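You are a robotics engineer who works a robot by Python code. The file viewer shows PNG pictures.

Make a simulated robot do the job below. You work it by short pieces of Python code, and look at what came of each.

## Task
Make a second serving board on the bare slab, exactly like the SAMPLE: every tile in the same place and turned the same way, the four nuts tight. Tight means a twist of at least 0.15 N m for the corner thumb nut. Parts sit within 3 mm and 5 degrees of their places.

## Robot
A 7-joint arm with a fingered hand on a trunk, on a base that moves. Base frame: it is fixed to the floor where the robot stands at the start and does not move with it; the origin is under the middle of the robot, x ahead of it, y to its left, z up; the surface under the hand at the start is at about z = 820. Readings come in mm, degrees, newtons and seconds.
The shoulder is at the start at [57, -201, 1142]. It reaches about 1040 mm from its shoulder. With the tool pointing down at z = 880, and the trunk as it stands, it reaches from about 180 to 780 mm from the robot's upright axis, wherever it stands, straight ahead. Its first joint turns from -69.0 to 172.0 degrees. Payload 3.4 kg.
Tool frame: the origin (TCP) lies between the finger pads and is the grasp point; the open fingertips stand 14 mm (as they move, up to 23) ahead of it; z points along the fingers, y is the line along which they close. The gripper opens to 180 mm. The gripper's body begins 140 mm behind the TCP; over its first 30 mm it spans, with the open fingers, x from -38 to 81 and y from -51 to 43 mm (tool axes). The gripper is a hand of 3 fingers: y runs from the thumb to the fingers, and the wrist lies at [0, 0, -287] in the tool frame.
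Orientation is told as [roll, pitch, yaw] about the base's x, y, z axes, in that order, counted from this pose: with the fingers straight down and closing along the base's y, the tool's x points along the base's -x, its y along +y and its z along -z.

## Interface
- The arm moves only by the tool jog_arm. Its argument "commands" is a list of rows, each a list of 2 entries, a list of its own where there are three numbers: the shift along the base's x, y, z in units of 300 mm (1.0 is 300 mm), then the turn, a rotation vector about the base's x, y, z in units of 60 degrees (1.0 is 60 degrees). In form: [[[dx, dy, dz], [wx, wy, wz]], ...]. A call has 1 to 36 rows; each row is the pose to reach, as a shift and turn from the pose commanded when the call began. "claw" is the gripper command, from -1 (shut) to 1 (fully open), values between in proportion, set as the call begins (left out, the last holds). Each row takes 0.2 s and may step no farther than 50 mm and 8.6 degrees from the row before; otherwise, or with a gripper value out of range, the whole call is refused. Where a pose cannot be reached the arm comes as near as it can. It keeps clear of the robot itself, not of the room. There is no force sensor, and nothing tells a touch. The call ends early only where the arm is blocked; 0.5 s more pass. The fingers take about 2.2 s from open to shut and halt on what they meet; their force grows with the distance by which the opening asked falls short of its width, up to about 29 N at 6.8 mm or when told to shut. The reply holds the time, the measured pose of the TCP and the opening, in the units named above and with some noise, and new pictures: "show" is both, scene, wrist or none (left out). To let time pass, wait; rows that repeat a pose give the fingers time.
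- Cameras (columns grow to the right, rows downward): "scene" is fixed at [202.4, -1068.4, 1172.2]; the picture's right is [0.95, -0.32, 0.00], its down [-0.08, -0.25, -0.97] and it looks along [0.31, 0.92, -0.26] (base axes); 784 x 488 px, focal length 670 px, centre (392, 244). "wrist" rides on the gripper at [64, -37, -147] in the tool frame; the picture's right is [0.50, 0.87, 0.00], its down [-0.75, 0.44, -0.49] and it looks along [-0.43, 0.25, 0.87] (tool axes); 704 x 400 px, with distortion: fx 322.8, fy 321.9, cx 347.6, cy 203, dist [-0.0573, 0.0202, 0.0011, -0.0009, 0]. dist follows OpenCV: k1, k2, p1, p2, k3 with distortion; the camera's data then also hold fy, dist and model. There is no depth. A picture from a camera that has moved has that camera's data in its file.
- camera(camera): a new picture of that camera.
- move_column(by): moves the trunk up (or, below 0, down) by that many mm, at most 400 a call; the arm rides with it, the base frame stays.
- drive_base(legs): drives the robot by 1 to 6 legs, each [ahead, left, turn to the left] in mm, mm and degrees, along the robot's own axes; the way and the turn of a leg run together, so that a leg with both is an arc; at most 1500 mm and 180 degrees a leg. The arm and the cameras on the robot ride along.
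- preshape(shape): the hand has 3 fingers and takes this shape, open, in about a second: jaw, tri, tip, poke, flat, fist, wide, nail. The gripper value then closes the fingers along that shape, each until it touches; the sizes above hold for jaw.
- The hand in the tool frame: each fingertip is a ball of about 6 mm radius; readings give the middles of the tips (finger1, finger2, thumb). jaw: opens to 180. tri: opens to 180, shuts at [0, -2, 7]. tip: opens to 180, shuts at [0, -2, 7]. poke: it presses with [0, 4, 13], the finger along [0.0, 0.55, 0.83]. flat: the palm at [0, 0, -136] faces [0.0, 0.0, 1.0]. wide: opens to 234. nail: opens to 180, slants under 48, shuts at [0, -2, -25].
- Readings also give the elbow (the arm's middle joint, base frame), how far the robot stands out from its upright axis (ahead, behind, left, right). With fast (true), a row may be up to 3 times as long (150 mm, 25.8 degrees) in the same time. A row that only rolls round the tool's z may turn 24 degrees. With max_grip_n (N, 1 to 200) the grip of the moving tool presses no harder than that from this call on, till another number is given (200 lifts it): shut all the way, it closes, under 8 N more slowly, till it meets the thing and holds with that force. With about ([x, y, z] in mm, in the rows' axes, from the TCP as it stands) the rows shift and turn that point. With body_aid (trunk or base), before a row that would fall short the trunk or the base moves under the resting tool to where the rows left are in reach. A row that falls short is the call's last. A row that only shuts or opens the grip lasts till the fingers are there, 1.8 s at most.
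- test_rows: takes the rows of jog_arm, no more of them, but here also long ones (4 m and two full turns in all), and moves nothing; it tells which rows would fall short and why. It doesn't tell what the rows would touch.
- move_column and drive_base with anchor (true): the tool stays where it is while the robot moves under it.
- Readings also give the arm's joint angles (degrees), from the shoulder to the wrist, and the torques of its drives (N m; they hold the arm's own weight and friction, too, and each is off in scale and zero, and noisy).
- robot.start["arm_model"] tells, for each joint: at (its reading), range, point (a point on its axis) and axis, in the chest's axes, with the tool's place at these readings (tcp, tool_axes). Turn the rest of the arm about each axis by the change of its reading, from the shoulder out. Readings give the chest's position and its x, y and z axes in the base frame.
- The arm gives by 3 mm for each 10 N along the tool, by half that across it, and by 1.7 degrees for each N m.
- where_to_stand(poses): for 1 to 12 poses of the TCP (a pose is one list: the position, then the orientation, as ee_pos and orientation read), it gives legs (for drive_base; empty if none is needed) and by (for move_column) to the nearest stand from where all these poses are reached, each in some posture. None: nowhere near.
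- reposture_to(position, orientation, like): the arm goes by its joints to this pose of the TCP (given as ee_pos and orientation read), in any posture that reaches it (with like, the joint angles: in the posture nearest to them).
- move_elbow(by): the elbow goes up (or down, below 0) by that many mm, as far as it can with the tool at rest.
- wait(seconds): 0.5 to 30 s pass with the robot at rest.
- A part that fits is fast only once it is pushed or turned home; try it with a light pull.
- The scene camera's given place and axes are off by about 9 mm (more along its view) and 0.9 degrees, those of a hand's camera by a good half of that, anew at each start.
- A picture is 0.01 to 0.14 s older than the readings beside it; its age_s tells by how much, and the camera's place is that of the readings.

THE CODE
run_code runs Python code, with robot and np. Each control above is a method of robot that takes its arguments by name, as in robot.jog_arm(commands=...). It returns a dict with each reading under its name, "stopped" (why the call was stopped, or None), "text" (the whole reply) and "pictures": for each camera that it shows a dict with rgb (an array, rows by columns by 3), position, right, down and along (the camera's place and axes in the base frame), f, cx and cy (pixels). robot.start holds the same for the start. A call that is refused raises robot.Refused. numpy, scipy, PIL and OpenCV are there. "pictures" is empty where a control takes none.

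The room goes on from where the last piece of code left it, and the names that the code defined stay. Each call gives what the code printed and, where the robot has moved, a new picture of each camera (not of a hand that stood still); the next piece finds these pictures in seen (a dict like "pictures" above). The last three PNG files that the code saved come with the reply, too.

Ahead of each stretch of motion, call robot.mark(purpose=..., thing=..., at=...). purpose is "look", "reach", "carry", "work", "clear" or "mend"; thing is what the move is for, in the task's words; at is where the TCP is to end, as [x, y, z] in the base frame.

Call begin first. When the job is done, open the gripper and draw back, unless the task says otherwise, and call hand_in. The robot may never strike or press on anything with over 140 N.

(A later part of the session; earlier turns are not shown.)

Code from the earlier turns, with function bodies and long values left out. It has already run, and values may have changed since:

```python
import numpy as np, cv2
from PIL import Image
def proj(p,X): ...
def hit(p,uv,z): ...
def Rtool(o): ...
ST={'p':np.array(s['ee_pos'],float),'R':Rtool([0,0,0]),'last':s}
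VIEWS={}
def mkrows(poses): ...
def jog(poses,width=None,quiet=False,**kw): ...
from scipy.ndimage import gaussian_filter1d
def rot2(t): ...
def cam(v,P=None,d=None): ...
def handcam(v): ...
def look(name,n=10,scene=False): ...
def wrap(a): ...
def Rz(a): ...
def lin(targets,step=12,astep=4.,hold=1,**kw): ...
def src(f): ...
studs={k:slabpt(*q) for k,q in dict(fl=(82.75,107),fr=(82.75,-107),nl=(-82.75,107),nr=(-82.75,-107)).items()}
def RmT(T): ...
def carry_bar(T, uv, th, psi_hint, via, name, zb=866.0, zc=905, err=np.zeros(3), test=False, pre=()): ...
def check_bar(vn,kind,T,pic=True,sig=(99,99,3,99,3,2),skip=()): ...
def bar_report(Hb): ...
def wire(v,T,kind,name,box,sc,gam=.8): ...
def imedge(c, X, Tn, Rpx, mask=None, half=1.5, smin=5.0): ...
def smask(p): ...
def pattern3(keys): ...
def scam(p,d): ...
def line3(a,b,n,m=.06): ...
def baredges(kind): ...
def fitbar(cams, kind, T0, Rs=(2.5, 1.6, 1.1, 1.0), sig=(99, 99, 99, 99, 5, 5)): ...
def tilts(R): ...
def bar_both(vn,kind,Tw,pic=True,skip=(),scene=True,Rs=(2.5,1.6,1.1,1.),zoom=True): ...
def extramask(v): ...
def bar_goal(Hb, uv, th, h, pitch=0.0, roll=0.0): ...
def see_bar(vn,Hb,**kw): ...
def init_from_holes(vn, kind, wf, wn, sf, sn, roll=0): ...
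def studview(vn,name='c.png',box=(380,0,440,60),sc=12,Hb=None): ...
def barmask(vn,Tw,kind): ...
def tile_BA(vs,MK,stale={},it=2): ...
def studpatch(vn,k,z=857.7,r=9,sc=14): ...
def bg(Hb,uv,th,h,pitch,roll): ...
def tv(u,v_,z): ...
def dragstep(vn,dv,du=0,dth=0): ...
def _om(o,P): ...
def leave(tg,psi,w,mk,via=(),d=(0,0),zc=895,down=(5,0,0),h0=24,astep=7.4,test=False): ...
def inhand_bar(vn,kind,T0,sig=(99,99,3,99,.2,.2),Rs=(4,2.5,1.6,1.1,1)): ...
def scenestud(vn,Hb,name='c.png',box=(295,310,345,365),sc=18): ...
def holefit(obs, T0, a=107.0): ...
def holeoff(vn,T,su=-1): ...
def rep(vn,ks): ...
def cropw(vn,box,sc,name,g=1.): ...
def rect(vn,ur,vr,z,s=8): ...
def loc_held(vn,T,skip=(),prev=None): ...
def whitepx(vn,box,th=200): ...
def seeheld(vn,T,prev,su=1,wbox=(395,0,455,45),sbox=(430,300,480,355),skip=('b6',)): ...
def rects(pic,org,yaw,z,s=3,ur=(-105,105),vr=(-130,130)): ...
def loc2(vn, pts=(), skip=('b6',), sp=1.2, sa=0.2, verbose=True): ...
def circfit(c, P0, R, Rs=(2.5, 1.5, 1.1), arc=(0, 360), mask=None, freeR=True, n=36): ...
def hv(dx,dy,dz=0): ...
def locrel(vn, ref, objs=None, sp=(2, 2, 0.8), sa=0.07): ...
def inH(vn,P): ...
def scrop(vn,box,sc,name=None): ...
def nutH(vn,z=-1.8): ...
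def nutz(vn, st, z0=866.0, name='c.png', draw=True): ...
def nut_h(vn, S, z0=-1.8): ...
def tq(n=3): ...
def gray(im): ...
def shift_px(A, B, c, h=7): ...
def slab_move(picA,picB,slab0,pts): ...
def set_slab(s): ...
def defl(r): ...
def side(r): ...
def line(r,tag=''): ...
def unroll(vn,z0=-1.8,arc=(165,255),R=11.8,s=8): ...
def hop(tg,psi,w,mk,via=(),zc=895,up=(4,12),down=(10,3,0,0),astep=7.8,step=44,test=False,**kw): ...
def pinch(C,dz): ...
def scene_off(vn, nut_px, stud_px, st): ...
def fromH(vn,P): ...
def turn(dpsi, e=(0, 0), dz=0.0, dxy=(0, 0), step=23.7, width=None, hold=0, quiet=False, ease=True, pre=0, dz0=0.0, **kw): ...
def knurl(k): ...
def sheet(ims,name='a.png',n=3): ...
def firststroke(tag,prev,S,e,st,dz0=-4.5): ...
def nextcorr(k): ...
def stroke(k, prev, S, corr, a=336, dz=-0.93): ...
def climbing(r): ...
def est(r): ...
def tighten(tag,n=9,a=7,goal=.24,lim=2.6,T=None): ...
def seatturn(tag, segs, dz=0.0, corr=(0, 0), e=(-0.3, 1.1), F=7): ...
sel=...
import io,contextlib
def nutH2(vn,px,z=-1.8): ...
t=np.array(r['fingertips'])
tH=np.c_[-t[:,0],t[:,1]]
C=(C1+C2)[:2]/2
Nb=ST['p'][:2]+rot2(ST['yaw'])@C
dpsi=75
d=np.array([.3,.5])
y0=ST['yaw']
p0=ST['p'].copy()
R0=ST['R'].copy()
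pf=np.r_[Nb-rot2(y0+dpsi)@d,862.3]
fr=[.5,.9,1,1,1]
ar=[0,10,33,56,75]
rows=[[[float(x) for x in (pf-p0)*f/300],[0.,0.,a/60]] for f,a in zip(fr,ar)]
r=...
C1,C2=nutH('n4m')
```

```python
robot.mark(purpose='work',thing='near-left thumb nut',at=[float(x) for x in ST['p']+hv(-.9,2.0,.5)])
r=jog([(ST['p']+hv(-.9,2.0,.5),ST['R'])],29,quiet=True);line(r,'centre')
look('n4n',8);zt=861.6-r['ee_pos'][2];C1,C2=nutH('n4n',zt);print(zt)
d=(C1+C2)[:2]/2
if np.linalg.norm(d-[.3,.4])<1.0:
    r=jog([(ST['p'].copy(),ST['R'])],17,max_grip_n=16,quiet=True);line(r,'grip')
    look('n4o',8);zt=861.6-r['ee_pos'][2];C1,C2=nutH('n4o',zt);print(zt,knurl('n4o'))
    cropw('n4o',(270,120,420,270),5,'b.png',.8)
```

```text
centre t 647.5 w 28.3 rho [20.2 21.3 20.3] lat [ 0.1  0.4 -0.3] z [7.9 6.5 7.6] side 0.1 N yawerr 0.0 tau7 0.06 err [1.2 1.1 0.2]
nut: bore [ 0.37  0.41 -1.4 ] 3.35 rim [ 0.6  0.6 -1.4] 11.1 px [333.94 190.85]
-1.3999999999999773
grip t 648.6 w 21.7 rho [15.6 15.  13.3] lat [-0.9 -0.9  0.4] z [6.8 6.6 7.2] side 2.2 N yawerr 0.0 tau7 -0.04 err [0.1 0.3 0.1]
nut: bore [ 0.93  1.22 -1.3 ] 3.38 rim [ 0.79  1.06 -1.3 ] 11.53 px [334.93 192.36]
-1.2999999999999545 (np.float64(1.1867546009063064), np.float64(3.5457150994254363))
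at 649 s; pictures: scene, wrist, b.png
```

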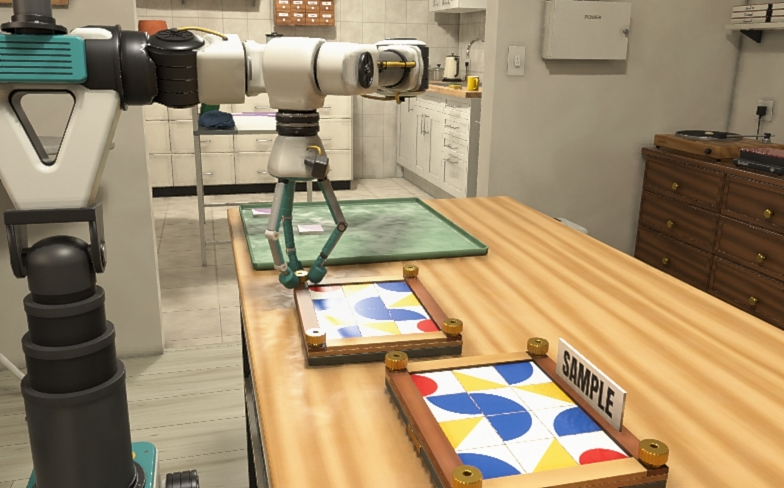

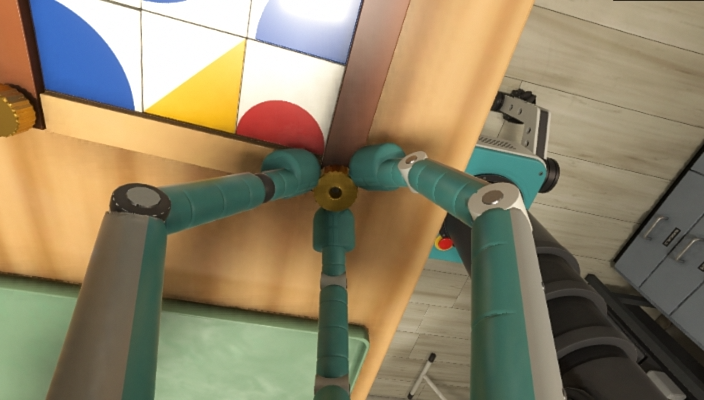

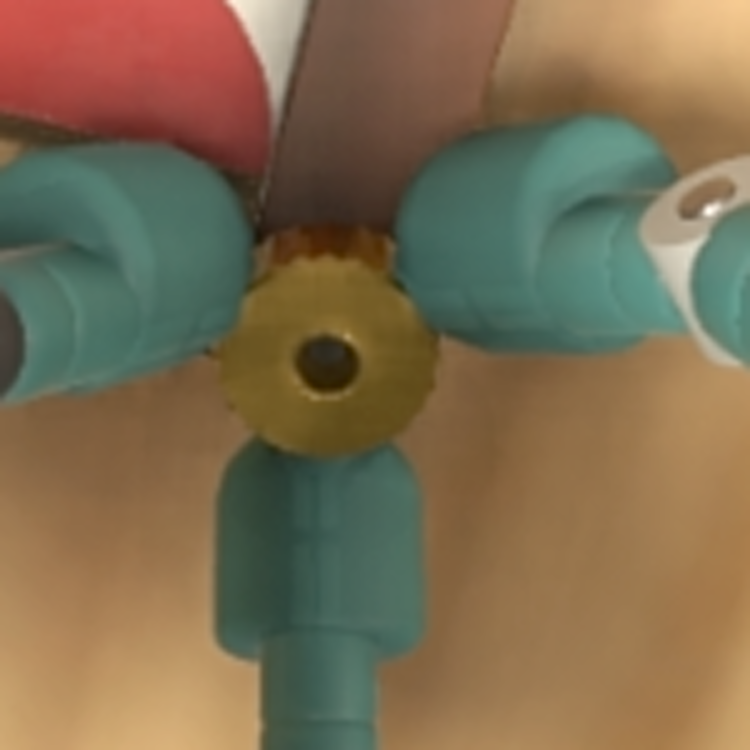

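```python
def tstep(tag,a=5,e=(.3,.5),pause=False):
    if pause: r=robot.wait(seconds=.6);ST['last']=r
    else: r=turn(-a,e,0,step=a+.1,ease=False,quiet=True)
    line(r,tag);look(tag,3)
    with contextlib.redirect_stdout(io.StringIO()): C1,C2=nutH(tag,861.6-r['ee_pos'][2])
    d=(C1+C2)[:2]/2;rho,lat=defl(r);dt=np.array([-d[0],d[1]]);off=lat[:2]-np.array([dt@[.5,-.866],dt@[.5,.866]])
    print('     d',d.round(1),'off',off.round(1),'est %.2f'%est(r),'knurl %.1f %.1f'%knurl(tag));IM.append(cropw(tag,(285,135,385,235),3,None,.8));TT.append(est(r));return r,off
IM=[];TT=[]
for i in range(6):
    r,off=tstep('t5_%d'%i,6 if i<2 else 5)
    if climbing(r) or abs(off).max()>3.0 or abs(defl(r)[1][:2]).max()>2.6 or side(r)>5 or (len(TT)>2 and np.mean(TT[-2:])>.24): break
sheet(IM,'a.png',3)
```

```text
t5_0 t 649.5 w 21.1 rho [16.3 14.8 13.3] lat [1.6 1.  0.4] z [6.2 7.3 7.2] side 3.7 N yawerr 0.1 tau7 0.12 err [-0.2  0.6  0.2]
     d [0.6 0.8] off [2.5 0.6] est 0.07 knurl 1.7 0.5
t5_1 t 650.4 w 20.8 rho [14.4 14.9 13.3] lat [1.7 1.1 0.4] z [7.3 6.5 7.2] side 4.0 N yawerr 0.2 tau7 0.20 err [0.1 0.7 0.2]
     d [0.4 0.9] off [2.7 0.5] est 0.15 knurl 0.4 -1.1
t5_2 t 651.3 w 20.9 rho [14.4 14.8 13.3] lat [1.7 1.4 0.4] z [7.3 7.4 7.2] side 3.8 N yawerr 0.4 tau7 0.18 err [0.3 0.1 0.3]
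     d [0.7 1.3] off [3.2 0.6] est 0.18 knurl 1.2 0.1
at 651 s; pictures: scene, wrist, a.png
```

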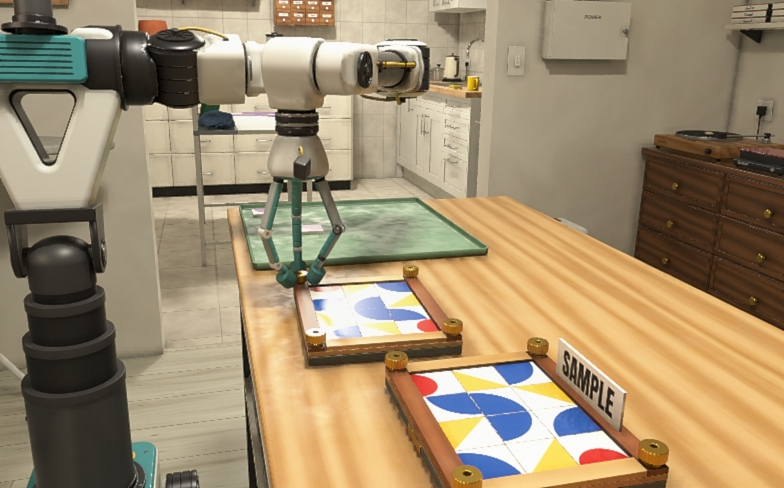

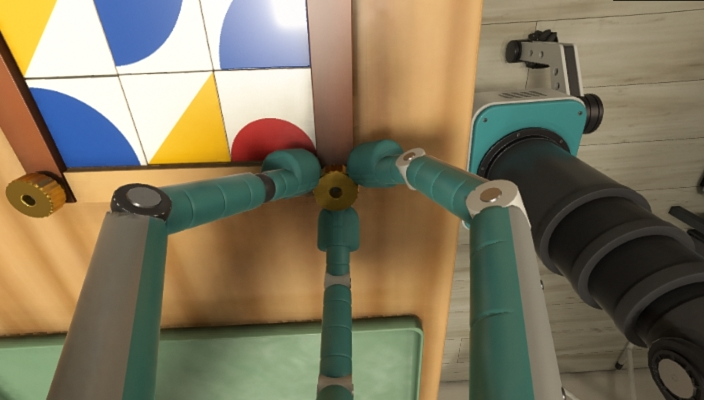

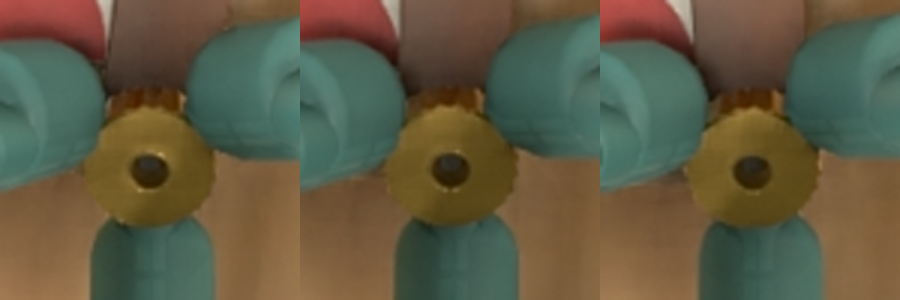

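```python
for i in range(3,7):
    r,off=tstep('t5_%d'%i,4,e=(0,0))
    if climbing(r) or abs(off).max()>3.9 or abs(defl(r)[1][:2]).max()>2.8 or side(r)>5.5 or np.mean(TT[-2:])>.235: break
sheet(IM,'a.png',3);print(np.round(TT,2))
```

```text
t5_3 t 653.1 w 13.1 rho [-9.3  1.2 11.2] lat [-10.3 -12.3  -0.1] z [-3.3  2.2  4.3] side 5.7 N yawerr 0.1 tau7 -0.03 err [ 4.8 -1.1  1.1]
     d [1.6 0.8] off [ -8.8 -12.2] est -0.02 knurl 2.2 3.0
[ 0.07  0.15  0.18 -0.02]
at 653 s; pictures: scene, wrist, a.png
```

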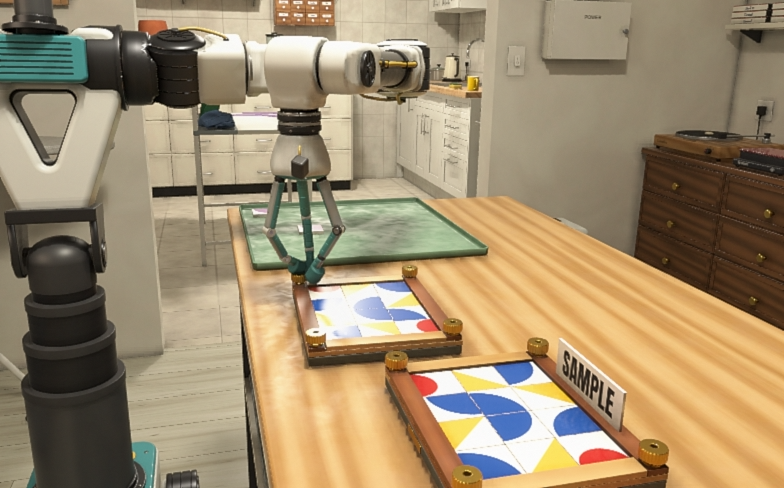

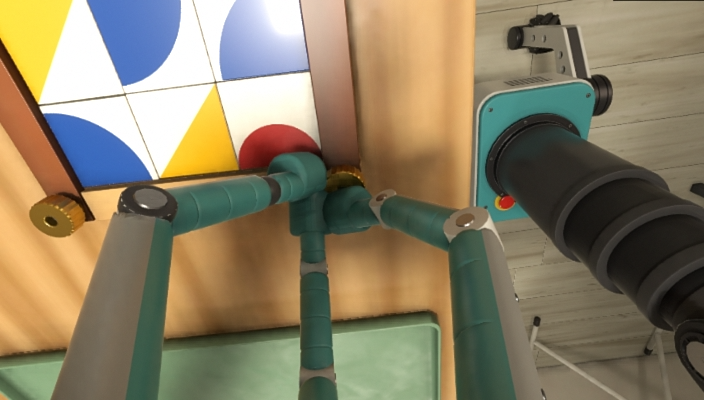

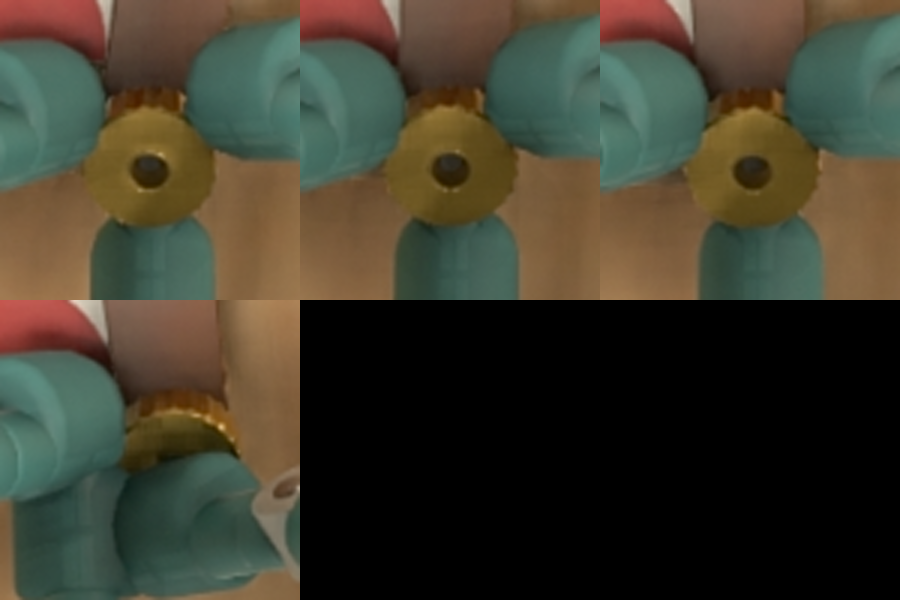

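```python
p0=ST['p'].copy()
robot.mark(purpose='mend',thing='near-left thumb nut',at=[float(x) for x in p0+[0,0,16]])
r=jog([(p0+[0,0,1],ST['R']),(p0+[0,0,8],ST['R']),(p0+[0,0,16],ST['R'])],15,max_grip_n=2,quiet=True);line(r,'lift')
r=jog([(ST['p'].copy(),ST['R'])],37,max_grip_n=200,quiet=True);line(r,'open');print(r['joint angles'])
look('n4p',8,True)
cropw('n4p',(270,120,420,270),5,'b.png',.8);
```

```text
lift t 655.2 w 15.4 rho [14.4 14.2 14.4] lat [ 0.7 -0.1 -0.2] z [7.3 6.6 6.7] side 0.5 N yawerr 0.0 tau7 0.00 err [ 0.3 -1.   0. ]
open t 656.0 w 36.7 rho [24.9 24.7 25. ] lat [ 0.9 -0.4  0. ] z [6.2 9.  6.8] side 0.3 N yawerr 0.0 tau7 -0.05 err [ 0.2 -0.9  0.1]
[113.2, 87.7, 69.5, 126.7, -93.1, -93.6, 94.7]
at 656 s; pictures: scene, wrist, b.png
```

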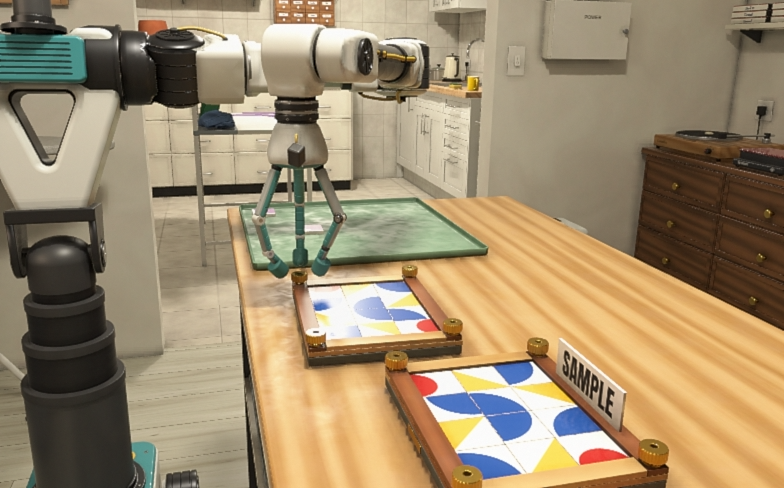

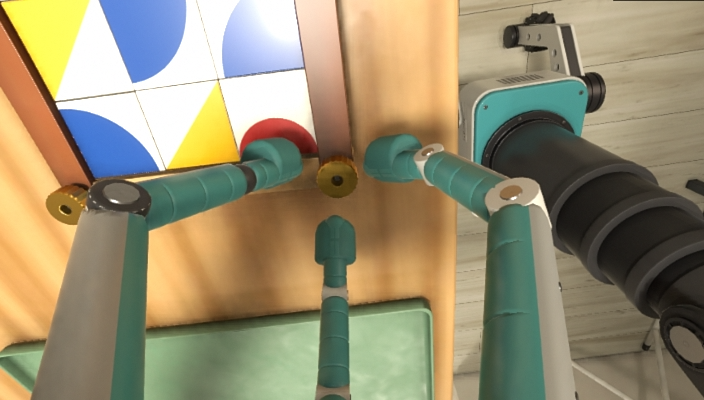

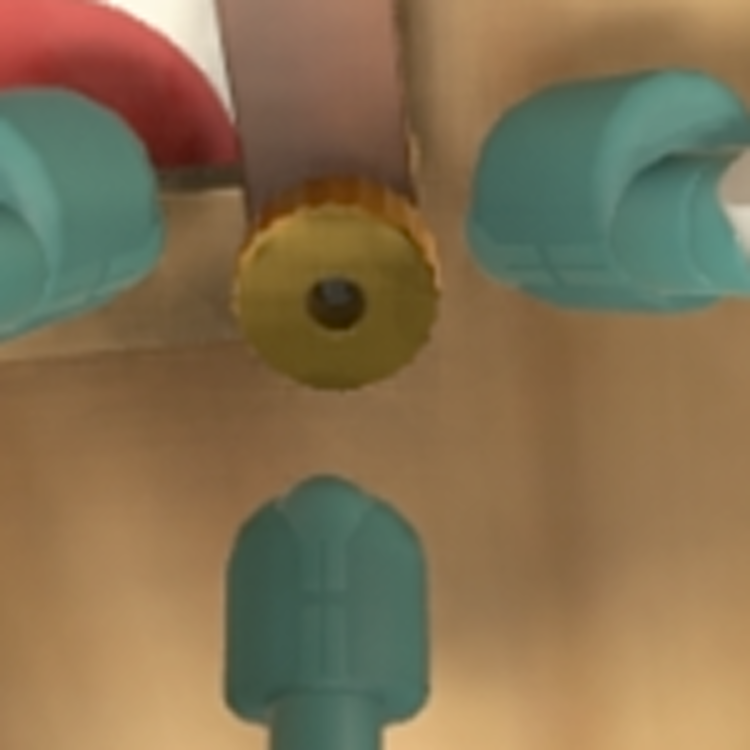

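```python
r=ST['last'];zt=861.6-r['ee_pos'][2]
C1,C2=nutH2('n4p',(336.8,180.0),zt);print(zt)
Np=np.array(r['ee_pos'])[:2]+rot2(ST['yaw'])@C1[:2];print('nut base',Np)
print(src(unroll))
for k in ['n1sg','n1t','n1u','tw0','tw1','tw2','tw3','tw4','n1v','n2j','t2_1','t2_2','t2_3','t2_4','t2b_1','t2b_2','n2k','n3l','n3m','t3b_0','t3b_1','t3b_2','t3b_3','n3o','n3p','t3c','t3c_0','t3c_1','t3c_2','t3c_3','t3c_4','n3q','n4lg']+['t4_%d'%i for i in range(7)]+['n4m','n4n','n4o','t5_0','t5_1','t5_2']:
    with contextlib.redirect_stdout(io.StringIO()): kk=knurl(k)
    v=VIEWS[k];cy=np.degrees(np.arctan2(-v['cmd'][1][1,0],-v['cmd'][1][0,0]))
    print('%-6s yaw %.1f yawerr %.2f knurl %.1f %.1f'%(k,v['ori'][2],wrap(v['ori'][2]-cy),*kk))
```

```text
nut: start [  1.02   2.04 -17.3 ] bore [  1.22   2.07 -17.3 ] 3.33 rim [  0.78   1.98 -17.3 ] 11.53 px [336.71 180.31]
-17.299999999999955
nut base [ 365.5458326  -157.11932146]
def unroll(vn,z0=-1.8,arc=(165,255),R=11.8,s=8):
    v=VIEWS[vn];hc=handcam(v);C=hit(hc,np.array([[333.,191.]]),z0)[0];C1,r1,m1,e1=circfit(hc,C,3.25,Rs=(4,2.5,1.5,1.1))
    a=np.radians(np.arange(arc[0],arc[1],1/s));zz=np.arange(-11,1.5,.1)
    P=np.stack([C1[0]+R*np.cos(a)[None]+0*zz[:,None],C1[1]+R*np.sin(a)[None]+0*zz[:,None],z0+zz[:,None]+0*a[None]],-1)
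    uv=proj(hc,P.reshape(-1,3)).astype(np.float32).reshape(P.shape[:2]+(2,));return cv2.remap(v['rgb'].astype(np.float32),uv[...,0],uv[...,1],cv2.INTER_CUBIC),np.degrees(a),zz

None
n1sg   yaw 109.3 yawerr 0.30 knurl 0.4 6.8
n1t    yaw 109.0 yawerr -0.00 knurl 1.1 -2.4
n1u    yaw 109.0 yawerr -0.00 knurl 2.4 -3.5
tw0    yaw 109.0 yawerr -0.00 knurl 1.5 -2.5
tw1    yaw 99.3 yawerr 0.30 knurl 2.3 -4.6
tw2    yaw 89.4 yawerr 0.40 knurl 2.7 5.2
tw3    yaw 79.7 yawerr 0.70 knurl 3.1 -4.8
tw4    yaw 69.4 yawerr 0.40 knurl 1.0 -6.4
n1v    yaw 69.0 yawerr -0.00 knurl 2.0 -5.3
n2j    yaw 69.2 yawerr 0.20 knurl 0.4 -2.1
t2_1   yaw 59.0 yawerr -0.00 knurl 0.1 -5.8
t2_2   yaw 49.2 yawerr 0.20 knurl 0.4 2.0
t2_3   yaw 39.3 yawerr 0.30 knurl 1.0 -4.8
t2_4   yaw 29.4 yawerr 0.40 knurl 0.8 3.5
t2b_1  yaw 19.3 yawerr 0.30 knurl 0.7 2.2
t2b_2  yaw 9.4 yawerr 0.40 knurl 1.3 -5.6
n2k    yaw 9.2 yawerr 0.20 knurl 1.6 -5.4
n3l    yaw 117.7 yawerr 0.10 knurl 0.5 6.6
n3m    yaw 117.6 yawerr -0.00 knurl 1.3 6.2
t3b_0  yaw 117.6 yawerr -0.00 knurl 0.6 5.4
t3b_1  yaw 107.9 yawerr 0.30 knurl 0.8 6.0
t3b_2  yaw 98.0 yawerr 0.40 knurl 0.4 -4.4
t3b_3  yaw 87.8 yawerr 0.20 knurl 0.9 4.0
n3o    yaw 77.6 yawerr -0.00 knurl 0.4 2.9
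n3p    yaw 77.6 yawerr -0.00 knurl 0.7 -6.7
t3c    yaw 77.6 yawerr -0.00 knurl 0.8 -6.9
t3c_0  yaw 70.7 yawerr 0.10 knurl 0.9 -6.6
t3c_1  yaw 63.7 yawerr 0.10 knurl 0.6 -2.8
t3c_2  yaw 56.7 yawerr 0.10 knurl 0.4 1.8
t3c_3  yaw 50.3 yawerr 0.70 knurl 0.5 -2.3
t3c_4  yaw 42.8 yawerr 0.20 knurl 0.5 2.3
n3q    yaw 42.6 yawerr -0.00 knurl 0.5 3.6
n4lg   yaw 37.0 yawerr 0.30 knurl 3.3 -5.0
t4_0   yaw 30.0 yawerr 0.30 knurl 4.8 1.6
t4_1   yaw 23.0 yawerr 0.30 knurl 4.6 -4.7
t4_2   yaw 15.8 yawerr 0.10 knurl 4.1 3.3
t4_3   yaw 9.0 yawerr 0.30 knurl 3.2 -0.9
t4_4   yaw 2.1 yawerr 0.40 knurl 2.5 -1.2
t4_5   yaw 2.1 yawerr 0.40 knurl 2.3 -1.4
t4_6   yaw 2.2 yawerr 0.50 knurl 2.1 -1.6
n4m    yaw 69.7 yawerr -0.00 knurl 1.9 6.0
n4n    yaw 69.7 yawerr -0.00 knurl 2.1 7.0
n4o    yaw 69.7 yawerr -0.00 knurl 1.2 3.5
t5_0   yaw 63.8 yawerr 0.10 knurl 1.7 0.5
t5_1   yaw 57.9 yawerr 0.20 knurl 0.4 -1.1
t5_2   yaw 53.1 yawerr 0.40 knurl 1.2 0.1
at 656 s; pictures: none, as the robot has not moved
```

```python
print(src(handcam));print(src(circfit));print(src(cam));
nutH('t4_0');print(VIEWS['t4_0']['ori'],knurl('t4_0'),knurl('t4_0'))
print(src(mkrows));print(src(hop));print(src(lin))
```

```text
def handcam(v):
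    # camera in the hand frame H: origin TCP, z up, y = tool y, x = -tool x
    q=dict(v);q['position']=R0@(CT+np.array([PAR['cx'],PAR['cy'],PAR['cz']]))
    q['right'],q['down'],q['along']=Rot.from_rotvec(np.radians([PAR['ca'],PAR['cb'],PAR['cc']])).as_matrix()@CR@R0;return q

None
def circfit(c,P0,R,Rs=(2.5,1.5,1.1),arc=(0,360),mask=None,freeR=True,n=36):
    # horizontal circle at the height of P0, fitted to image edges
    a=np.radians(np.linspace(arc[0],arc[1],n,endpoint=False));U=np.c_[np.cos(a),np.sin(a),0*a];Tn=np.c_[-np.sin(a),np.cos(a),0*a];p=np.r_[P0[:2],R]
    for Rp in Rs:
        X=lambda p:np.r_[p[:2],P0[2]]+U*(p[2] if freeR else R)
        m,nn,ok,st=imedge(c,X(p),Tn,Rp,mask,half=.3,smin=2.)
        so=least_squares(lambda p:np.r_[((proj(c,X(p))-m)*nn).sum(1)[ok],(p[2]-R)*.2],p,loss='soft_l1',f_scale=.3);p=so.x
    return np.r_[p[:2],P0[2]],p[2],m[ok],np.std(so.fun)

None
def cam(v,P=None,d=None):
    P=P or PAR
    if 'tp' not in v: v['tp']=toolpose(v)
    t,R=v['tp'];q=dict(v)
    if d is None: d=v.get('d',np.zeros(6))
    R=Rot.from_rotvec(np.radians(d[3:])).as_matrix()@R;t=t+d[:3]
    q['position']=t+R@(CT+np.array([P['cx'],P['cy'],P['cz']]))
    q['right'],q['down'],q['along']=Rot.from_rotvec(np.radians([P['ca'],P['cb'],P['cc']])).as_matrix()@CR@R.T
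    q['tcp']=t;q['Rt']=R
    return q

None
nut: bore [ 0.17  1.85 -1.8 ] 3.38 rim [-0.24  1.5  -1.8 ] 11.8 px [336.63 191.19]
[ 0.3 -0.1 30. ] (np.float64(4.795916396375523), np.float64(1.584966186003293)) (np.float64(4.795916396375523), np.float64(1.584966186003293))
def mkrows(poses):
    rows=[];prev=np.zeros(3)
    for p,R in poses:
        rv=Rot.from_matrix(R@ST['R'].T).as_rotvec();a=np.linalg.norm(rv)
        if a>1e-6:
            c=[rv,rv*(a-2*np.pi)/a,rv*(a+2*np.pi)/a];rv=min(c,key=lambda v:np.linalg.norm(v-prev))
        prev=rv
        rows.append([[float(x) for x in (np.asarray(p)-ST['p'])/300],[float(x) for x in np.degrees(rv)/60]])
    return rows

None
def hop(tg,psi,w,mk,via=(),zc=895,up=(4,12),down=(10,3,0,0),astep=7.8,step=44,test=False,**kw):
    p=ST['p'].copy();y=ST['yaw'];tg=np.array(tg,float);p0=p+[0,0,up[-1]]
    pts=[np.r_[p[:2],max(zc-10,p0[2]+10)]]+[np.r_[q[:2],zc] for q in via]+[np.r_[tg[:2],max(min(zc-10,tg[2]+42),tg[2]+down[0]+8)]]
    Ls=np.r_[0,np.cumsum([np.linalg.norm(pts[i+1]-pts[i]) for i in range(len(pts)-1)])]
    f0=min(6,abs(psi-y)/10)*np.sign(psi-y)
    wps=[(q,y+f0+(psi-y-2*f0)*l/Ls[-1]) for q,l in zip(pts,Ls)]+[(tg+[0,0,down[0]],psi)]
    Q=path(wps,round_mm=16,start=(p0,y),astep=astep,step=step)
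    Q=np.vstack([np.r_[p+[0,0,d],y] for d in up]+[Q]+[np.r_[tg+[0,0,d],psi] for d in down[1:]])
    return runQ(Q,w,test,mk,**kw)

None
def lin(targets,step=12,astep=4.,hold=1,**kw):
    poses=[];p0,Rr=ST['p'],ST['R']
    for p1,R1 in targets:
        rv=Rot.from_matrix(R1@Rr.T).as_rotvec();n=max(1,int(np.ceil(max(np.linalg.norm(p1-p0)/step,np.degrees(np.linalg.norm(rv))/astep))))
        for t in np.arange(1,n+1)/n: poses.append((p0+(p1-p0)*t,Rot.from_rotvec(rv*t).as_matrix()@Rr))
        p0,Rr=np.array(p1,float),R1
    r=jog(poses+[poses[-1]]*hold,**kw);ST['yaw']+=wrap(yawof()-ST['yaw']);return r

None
at 656 s; pictures: none, as the robot has not moved
```

```python
R0=np.diag([-1.,1.,-1.])
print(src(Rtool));print(np.round(Rtool([0,0,wrap(ST['yaw'])])-ST['R'],3))
import types
mine={'d','C','T','t','v','r','fr','ar','rows','y0','p0','ks','sel','k','f','IM','TT','zt','Np','Nb','pf','dpsi','C1','C2','ims','tH','kk','cy','off','rho','lat','io','contextlib','i'}
def gnames(co):
    import dis
    s={i.argval for i in dis.get_instructions(co) if i.opname=='LOAD_GLOBAL'}
    for c in co.co_consts:
        if isinstance(c,types.CodeType): s|=gnames(c)
    return s
for nm,fn in list(globals().items()):
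    if isinstance(fn,types.FunctionType) and fn.__globals__ is globals():
        x=gnames(fn.__code__)&mine
        if x: print(nm,x)
r=ST['last'];zt=861.6-r['ee_pos'][2]
C1,C2=nutH2('n4p',(336.8,180.0),zt)
def unroll2(vn,C1,arc=(165,255),R=11.8,s=8):
    v=VIEWS[vn];hc=handcam(v);a=np.radians(np.arange(arc[0],arc[1],1/s));zz=np.arange(-11,1.5,.1)
    P=np.stack([C1[0]+R*np.cos(a)[None]+0*zz[:,None],C1[1]+R*np.sin(a)[None]+0*zz[:,None],C1[2]+zz[:,None]+0*a[None]],-1)
    uv=proj(hc,P.reshape(-1,3)).astype(np.float32).reshape(P.shape[:2]+(2,));return cv2.remap(v['rgb'].astype(np.float32),uv[...,0],uv[...,1],cv2.INTER_CUBIC),np.degrees(a),zz
def knurl2(k,px=(335.25,192.25),ztop=861.6):
    v=VIEWS[k]
    with contextlib.redirect_stdout(io.StringIO()): C1,C2=nutH2(k,px,ztop-v['ee'][2])
    im,a,zz=unroll2(k,C1,arc=(172,248));psi=v['ori'][2];g=im[(zz>-8)&(zz<-2)].mean((0,2));g=g-gaussian_filter1d(g,60);w=np.hanning(len(g))
    z=(g*w*np.exp(-1j*24*np.radians(a+psi))).sum()/w.sum();return round(abs(z),1),round(-np.degrees(np.angle(z))/24,1),C1[:2].round(1),im
L=[]
for k,px in [('t4_2',None),('t4_3',None),('t4_4',None),('t4_6',None),('n4a',(337,205)),('n4m',(338,191)),('n4n',None),('n4o',None),('t5_0',None),('t5_1',None),('t5_2',None),('n4p',(336.8,180))]:
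    q=knurl2(k,px) if px else knurl2(k);print(k,q[:3]);im=np.clip(q[3]*1.8,0,255).astype(np.uint8)[::-1].copy();cv2.putText(im,k,(5,120),0,.6,(255,255,255),1);L.append(im)
sheet(L,'a.png',2)
```

```text
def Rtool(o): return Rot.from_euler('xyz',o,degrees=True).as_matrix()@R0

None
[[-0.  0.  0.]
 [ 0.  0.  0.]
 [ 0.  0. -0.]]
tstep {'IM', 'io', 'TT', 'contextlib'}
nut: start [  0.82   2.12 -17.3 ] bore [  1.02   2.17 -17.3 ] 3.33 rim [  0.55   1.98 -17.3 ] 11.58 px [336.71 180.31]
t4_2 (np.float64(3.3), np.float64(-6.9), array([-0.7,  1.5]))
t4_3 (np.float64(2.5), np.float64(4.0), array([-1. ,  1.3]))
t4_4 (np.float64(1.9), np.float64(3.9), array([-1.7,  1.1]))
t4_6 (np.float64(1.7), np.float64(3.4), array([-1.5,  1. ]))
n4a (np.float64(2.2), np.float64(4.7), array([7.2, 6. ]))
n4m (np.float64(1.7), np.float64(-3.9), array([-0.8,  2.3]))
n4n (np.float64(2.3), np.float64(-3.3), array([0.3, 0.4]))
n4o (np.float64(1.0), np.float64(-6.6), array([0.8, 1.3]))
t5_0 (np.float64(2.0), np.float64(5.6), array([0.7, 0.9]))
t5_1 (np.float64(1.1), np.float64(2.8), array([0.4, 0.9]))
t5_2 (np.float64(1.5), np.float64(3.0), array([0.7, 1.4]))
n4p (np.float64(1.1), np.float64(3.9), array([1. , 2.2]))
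at 656 s; pictures: a.png
```

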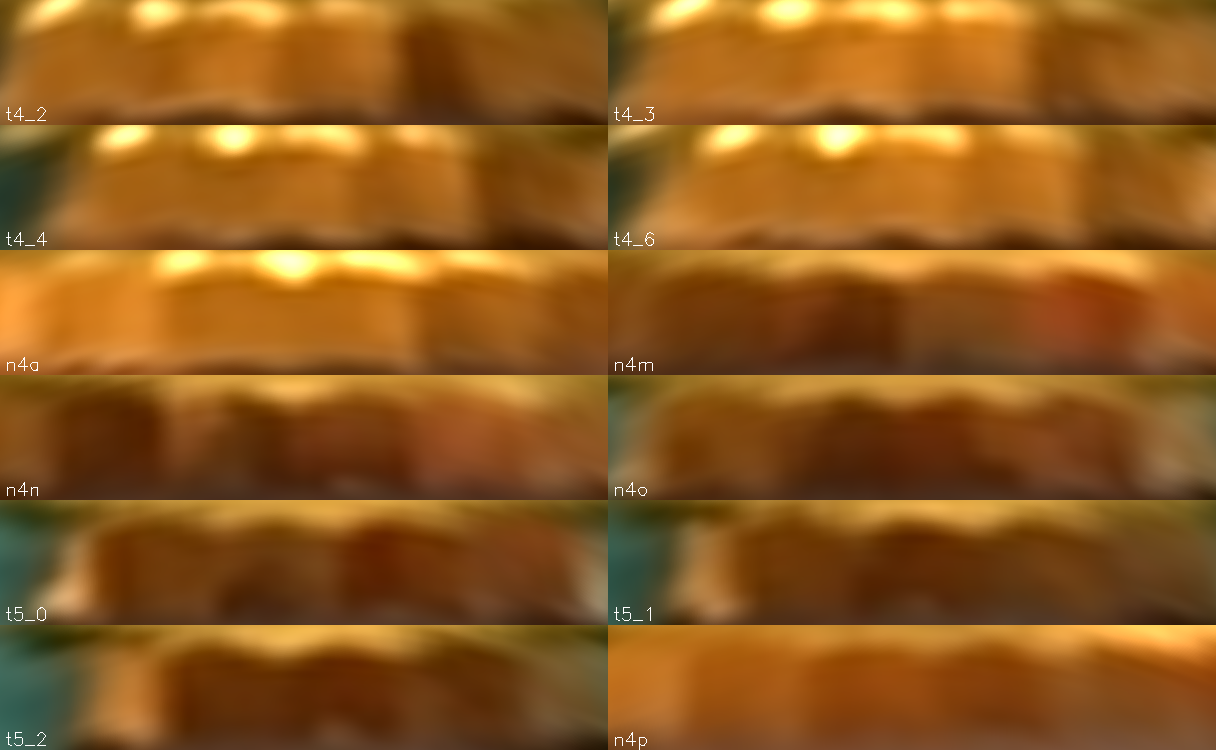

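```python
dd_=(C1+C2)[:2]/2-np.array([0,.2])
tg_=ST['p']+hv(*dd_);tg_[2]=863.2
robot.mark(purpose='mend',thing='near-left thumb nut',at=[float(x) for x in tg_])
r=jog([(tg_+[0,0,10],ST['R']),(tg_+[0,0,3],ST['R']),(tg_,ST['R'])],31,quiet=True);line(r,'down')
look('n4q',8);zt=861.6-r['ee_pos'][2];C1,C2=nutH('n4q',zt);print(zt,r['joint torques'],r['joint angles'])
cropw('n4q',(270,120,420,270),5,'b.png',.8);
```

```text
down t 657.2 w 31.1 rho [22.5 21.8 21.5] lat [-0.1  0.3 -0.8] z [7.2 7.1 6.8] side 0.3 N yawerr 0.0 tau7 0.00 err [ 0.8 -0.6 -1.3]
nut: bore [-0.08 -0.73 -0.3 ] 3.3 rim [-0.7  -0.97 -0.3 ] 11.71 px [332.28 190.21]
-0.2999999999999545 [-6.5, -4.4, -9.75, 1.22, -0.59, 0.25, 0.0] [114.5, 87.4, 70.9, 127.4, -91.6, -91.3, 94.4]
at 657 s; pictures: scene, wrist, b.png
```

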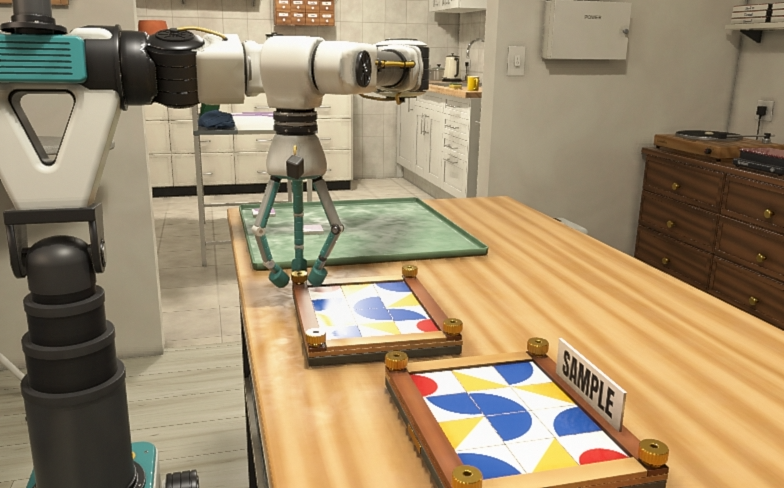

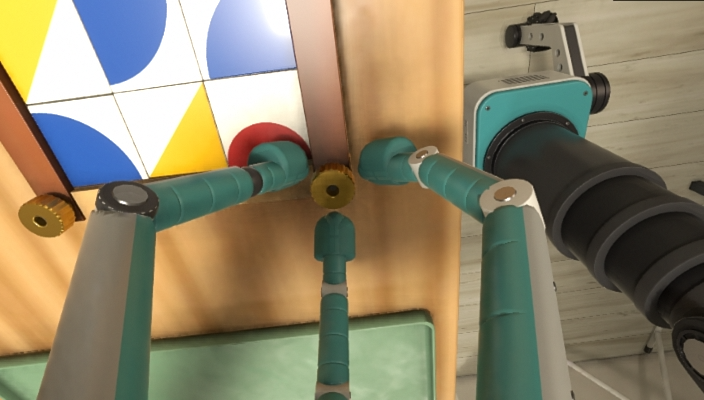

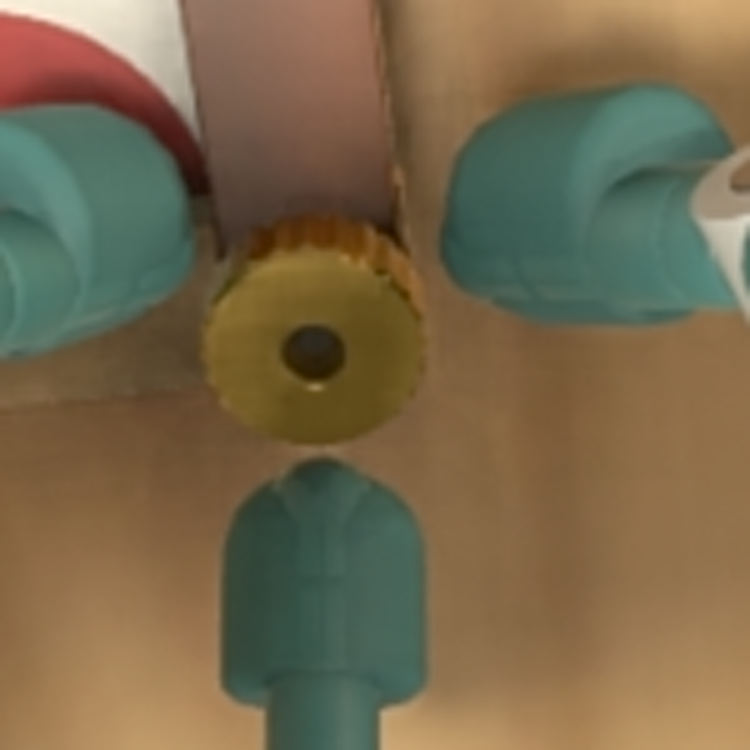

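```python
robot.mark(purpose='work',thing='near-left thumb nut',at=[float(x) for x in ST['p']])
r=jog([(ST['p'].copy(),ST['R'])],15,max_grip_n=24,quiet=True);line(r,'grip');RR=[r]
ok_=not climbing(r) and abs(defl(r)[1]).max()<2.2
if ok_:
    for i,a_ in enumerate((7,6,5,4,4,4)):
        r=turn(-a_,(0,0),0,step=a_+.1,ease=False,quiet=True,show='wrist');RR.append(r);line(r,'step %d'%i)
        t7=[q['joint torques'][6] for q in RR[1:]]
        if climbing(r) or abs(defl(r)[1][:2]).max()>3.3: print('fingers wound up');break
        if t7[-1]>.34 or (len(t7)>1 and np.mean(t7[-2:])>.275): print('goal');break
    if not climbing(r):
        r=jog([(ST['p'].copy(),ST['R'])],37,max_grip_n=200,quiet=True);line(r,'open')
    sheet([cv2.resize(np.clip(255*(q['pictures']['wrist']['rgb'][135:235,285:385]/255.)**.8,0,255).astype(np.uint8),None,fx=3,fy=3,interpolation=cv2.INTER_CUBIC) for q in RR[1:]],'a.png',3)
    print([round(est(q),2) for q in RR])
```

```text
grip t 658.5 w 21.8 rho [14.4 14.3 14.5] lat [-1.   0.8  0.1] z [5.3 5.6 6.3] side 2.4 N yawerr 0.0 tau7 -0.03 err [ 0.  -1.2 -0.6]
step 0 t 659.3 w 21.9 rho [15.3 14.2 14.5] lat [1.9 2.3 0.1] z [6.2 5.8 6.3] side 3.2 N yawerr 0.0 tau7 0.11 err [ 0.4 -1.6 -0.4]
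step 1 t 660.8 w 22.2 rho [15.3 13.7 14.5] lat [1.9 2.7 0.1] z [6.2 6.2 6.3] side 3.4 N yawerr 0.3 tau7 0.15 err [ 0.6 -1.3 -0.2]
step 2 t 661.6 w 22.2 rho [14.7 14.  14.5] lat [ 2.3 -1.7  0.1] z [6.  5.8 6.3] side 4.8 N yawerr 0.7 tau7 0.28 err [ 1.5 -1.1 -1.3]
step 3 t 662.4 w 21.9 rho [15.  13.9 13.5] lat [ 3.7  0.1 -0.4] z [6.2 6.1 7. ] side 4.0 N yawerr 0.5 tau7 0.36 err [ 1.8 -1.4 -1.3]
fingers wound up
open t 664.4 w 36.3 rho [24.2 24.6 24.5] lat [0.6 0.1 0.1] z [7.  7.5 7.1] side 0.6 N yawerr -0.1 tau7 0.06 err [-0.5  0.8  0.3]
[np.float64(5.14), np.float64(3.57), np.float64(2.26), np.float64(1.25), np.float64(0.31)]
at 664 s; pictures: scene, wrist, a.png
```

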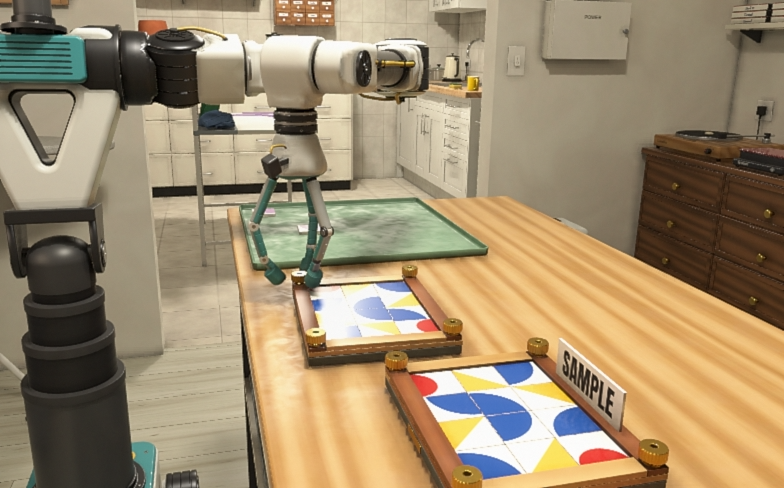

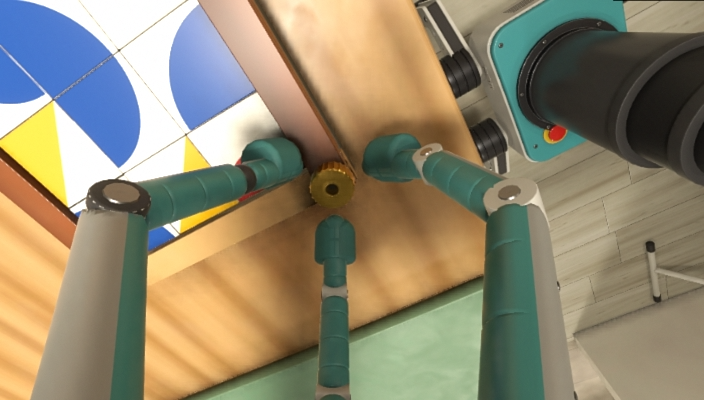

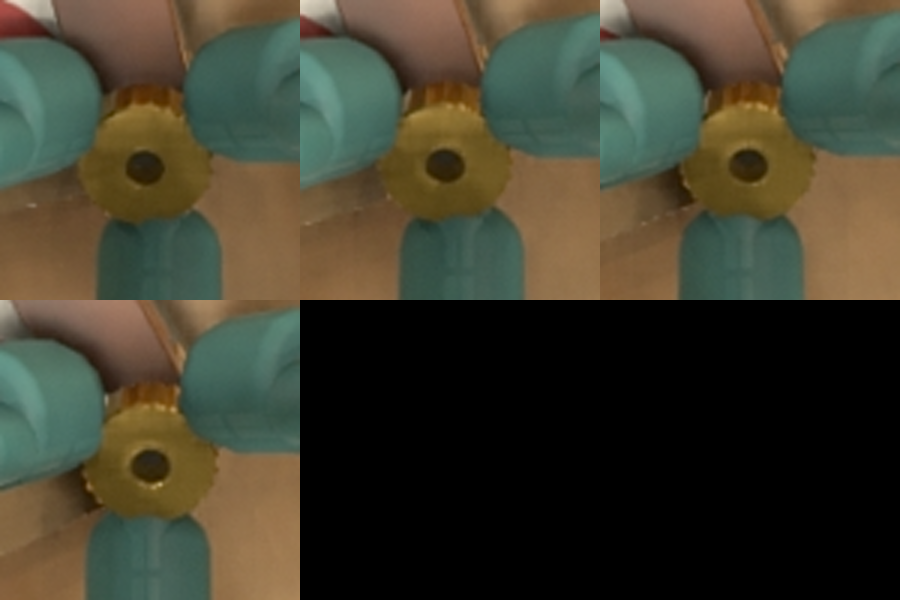

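```python
tg_=np.array([325.,-310.,1000.]);y_=ST['yaw'];psi_=y_-wrap(y_)-2
print(wrap(y_))
p_=ST['p'].copy();Rs_=ST['R'].copy()
zs=[7,24,52,82,107,125,134,tg_[2]-p_[2]];fs=[0,0,.06,.22,.44,.68,.88,1.]
poses=[(np.r_[p_[:2]+(tg_[:2]-p_[:2])*f_,p_[2]+z_],Rz((psi_-y_)*f_)@Rs_) for z_,f_ in zip(zs,fs)]
print([round(float(np.linalg.norm(poses[i+1][0]-poses[i][0])),1) for i in range(len(poses)-1)])
tr=robot.test_rows(commands=mkrows(poses));print(tr['text'] if isinstance(tr,dict) else tr)
```

```text
26.69999999999999
[17.0, 29.6, 39.3, 42.9, 42.1, 32.9, 19.2]
every row is in reach
fingertips at the last pose, as now bent (base frame): [[305.0, -297.0, 993.0], [347.0, -298.0, 993.0], [325.0, -335.0, 993.0]]
at 664 s; pictures: scene, wrist
```

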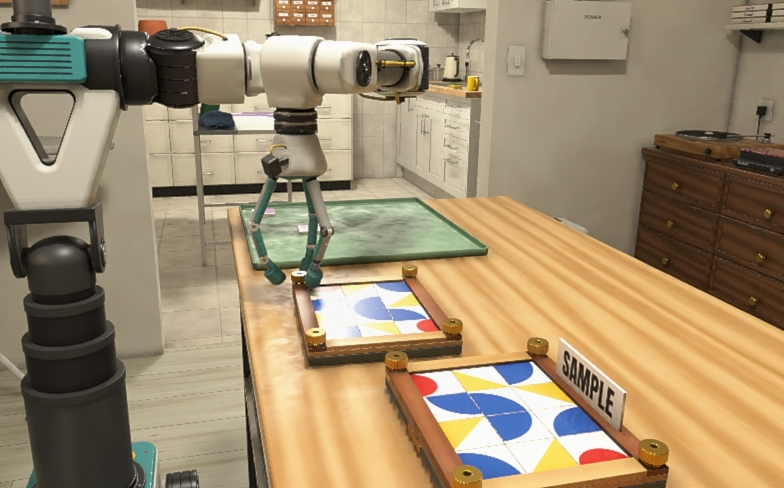

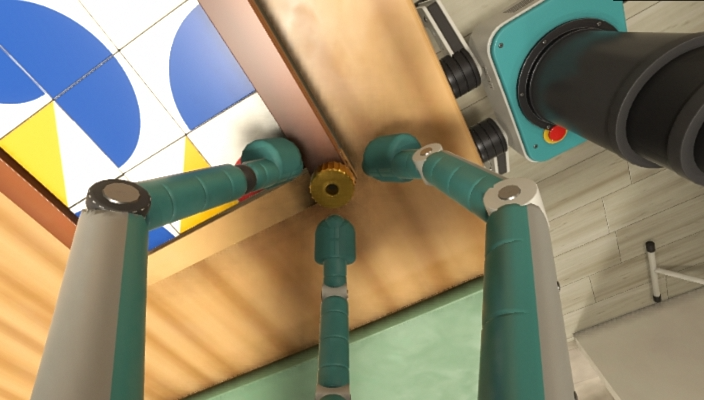

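```python
robot.mark(purpose='clear',thing='finished serving board',at=[float(x) for x in tg_])
r=jog(poses,150,quiet=True);ST['yaw']=psi_;print(r['stopped'],r['ee_pos'],r['orientation'],r['width'],r['joint angles'])
look('fin',14,True)
cropw('fin',(180,70,520,340),3,'b.png',1.);
Image.fromarray(scrop('fin',(270,240,690,488),3)).save('a.png')
```

```text
None [326.1, -309.9, 1001.5] [0.1, 0.2, -2.0] 151.1 [92.5, 114.6, 73.2, 98.7, -95.4, -110.7, 145.4]
at 667 s; pictures: scene, wrist, b.png, a.png
```

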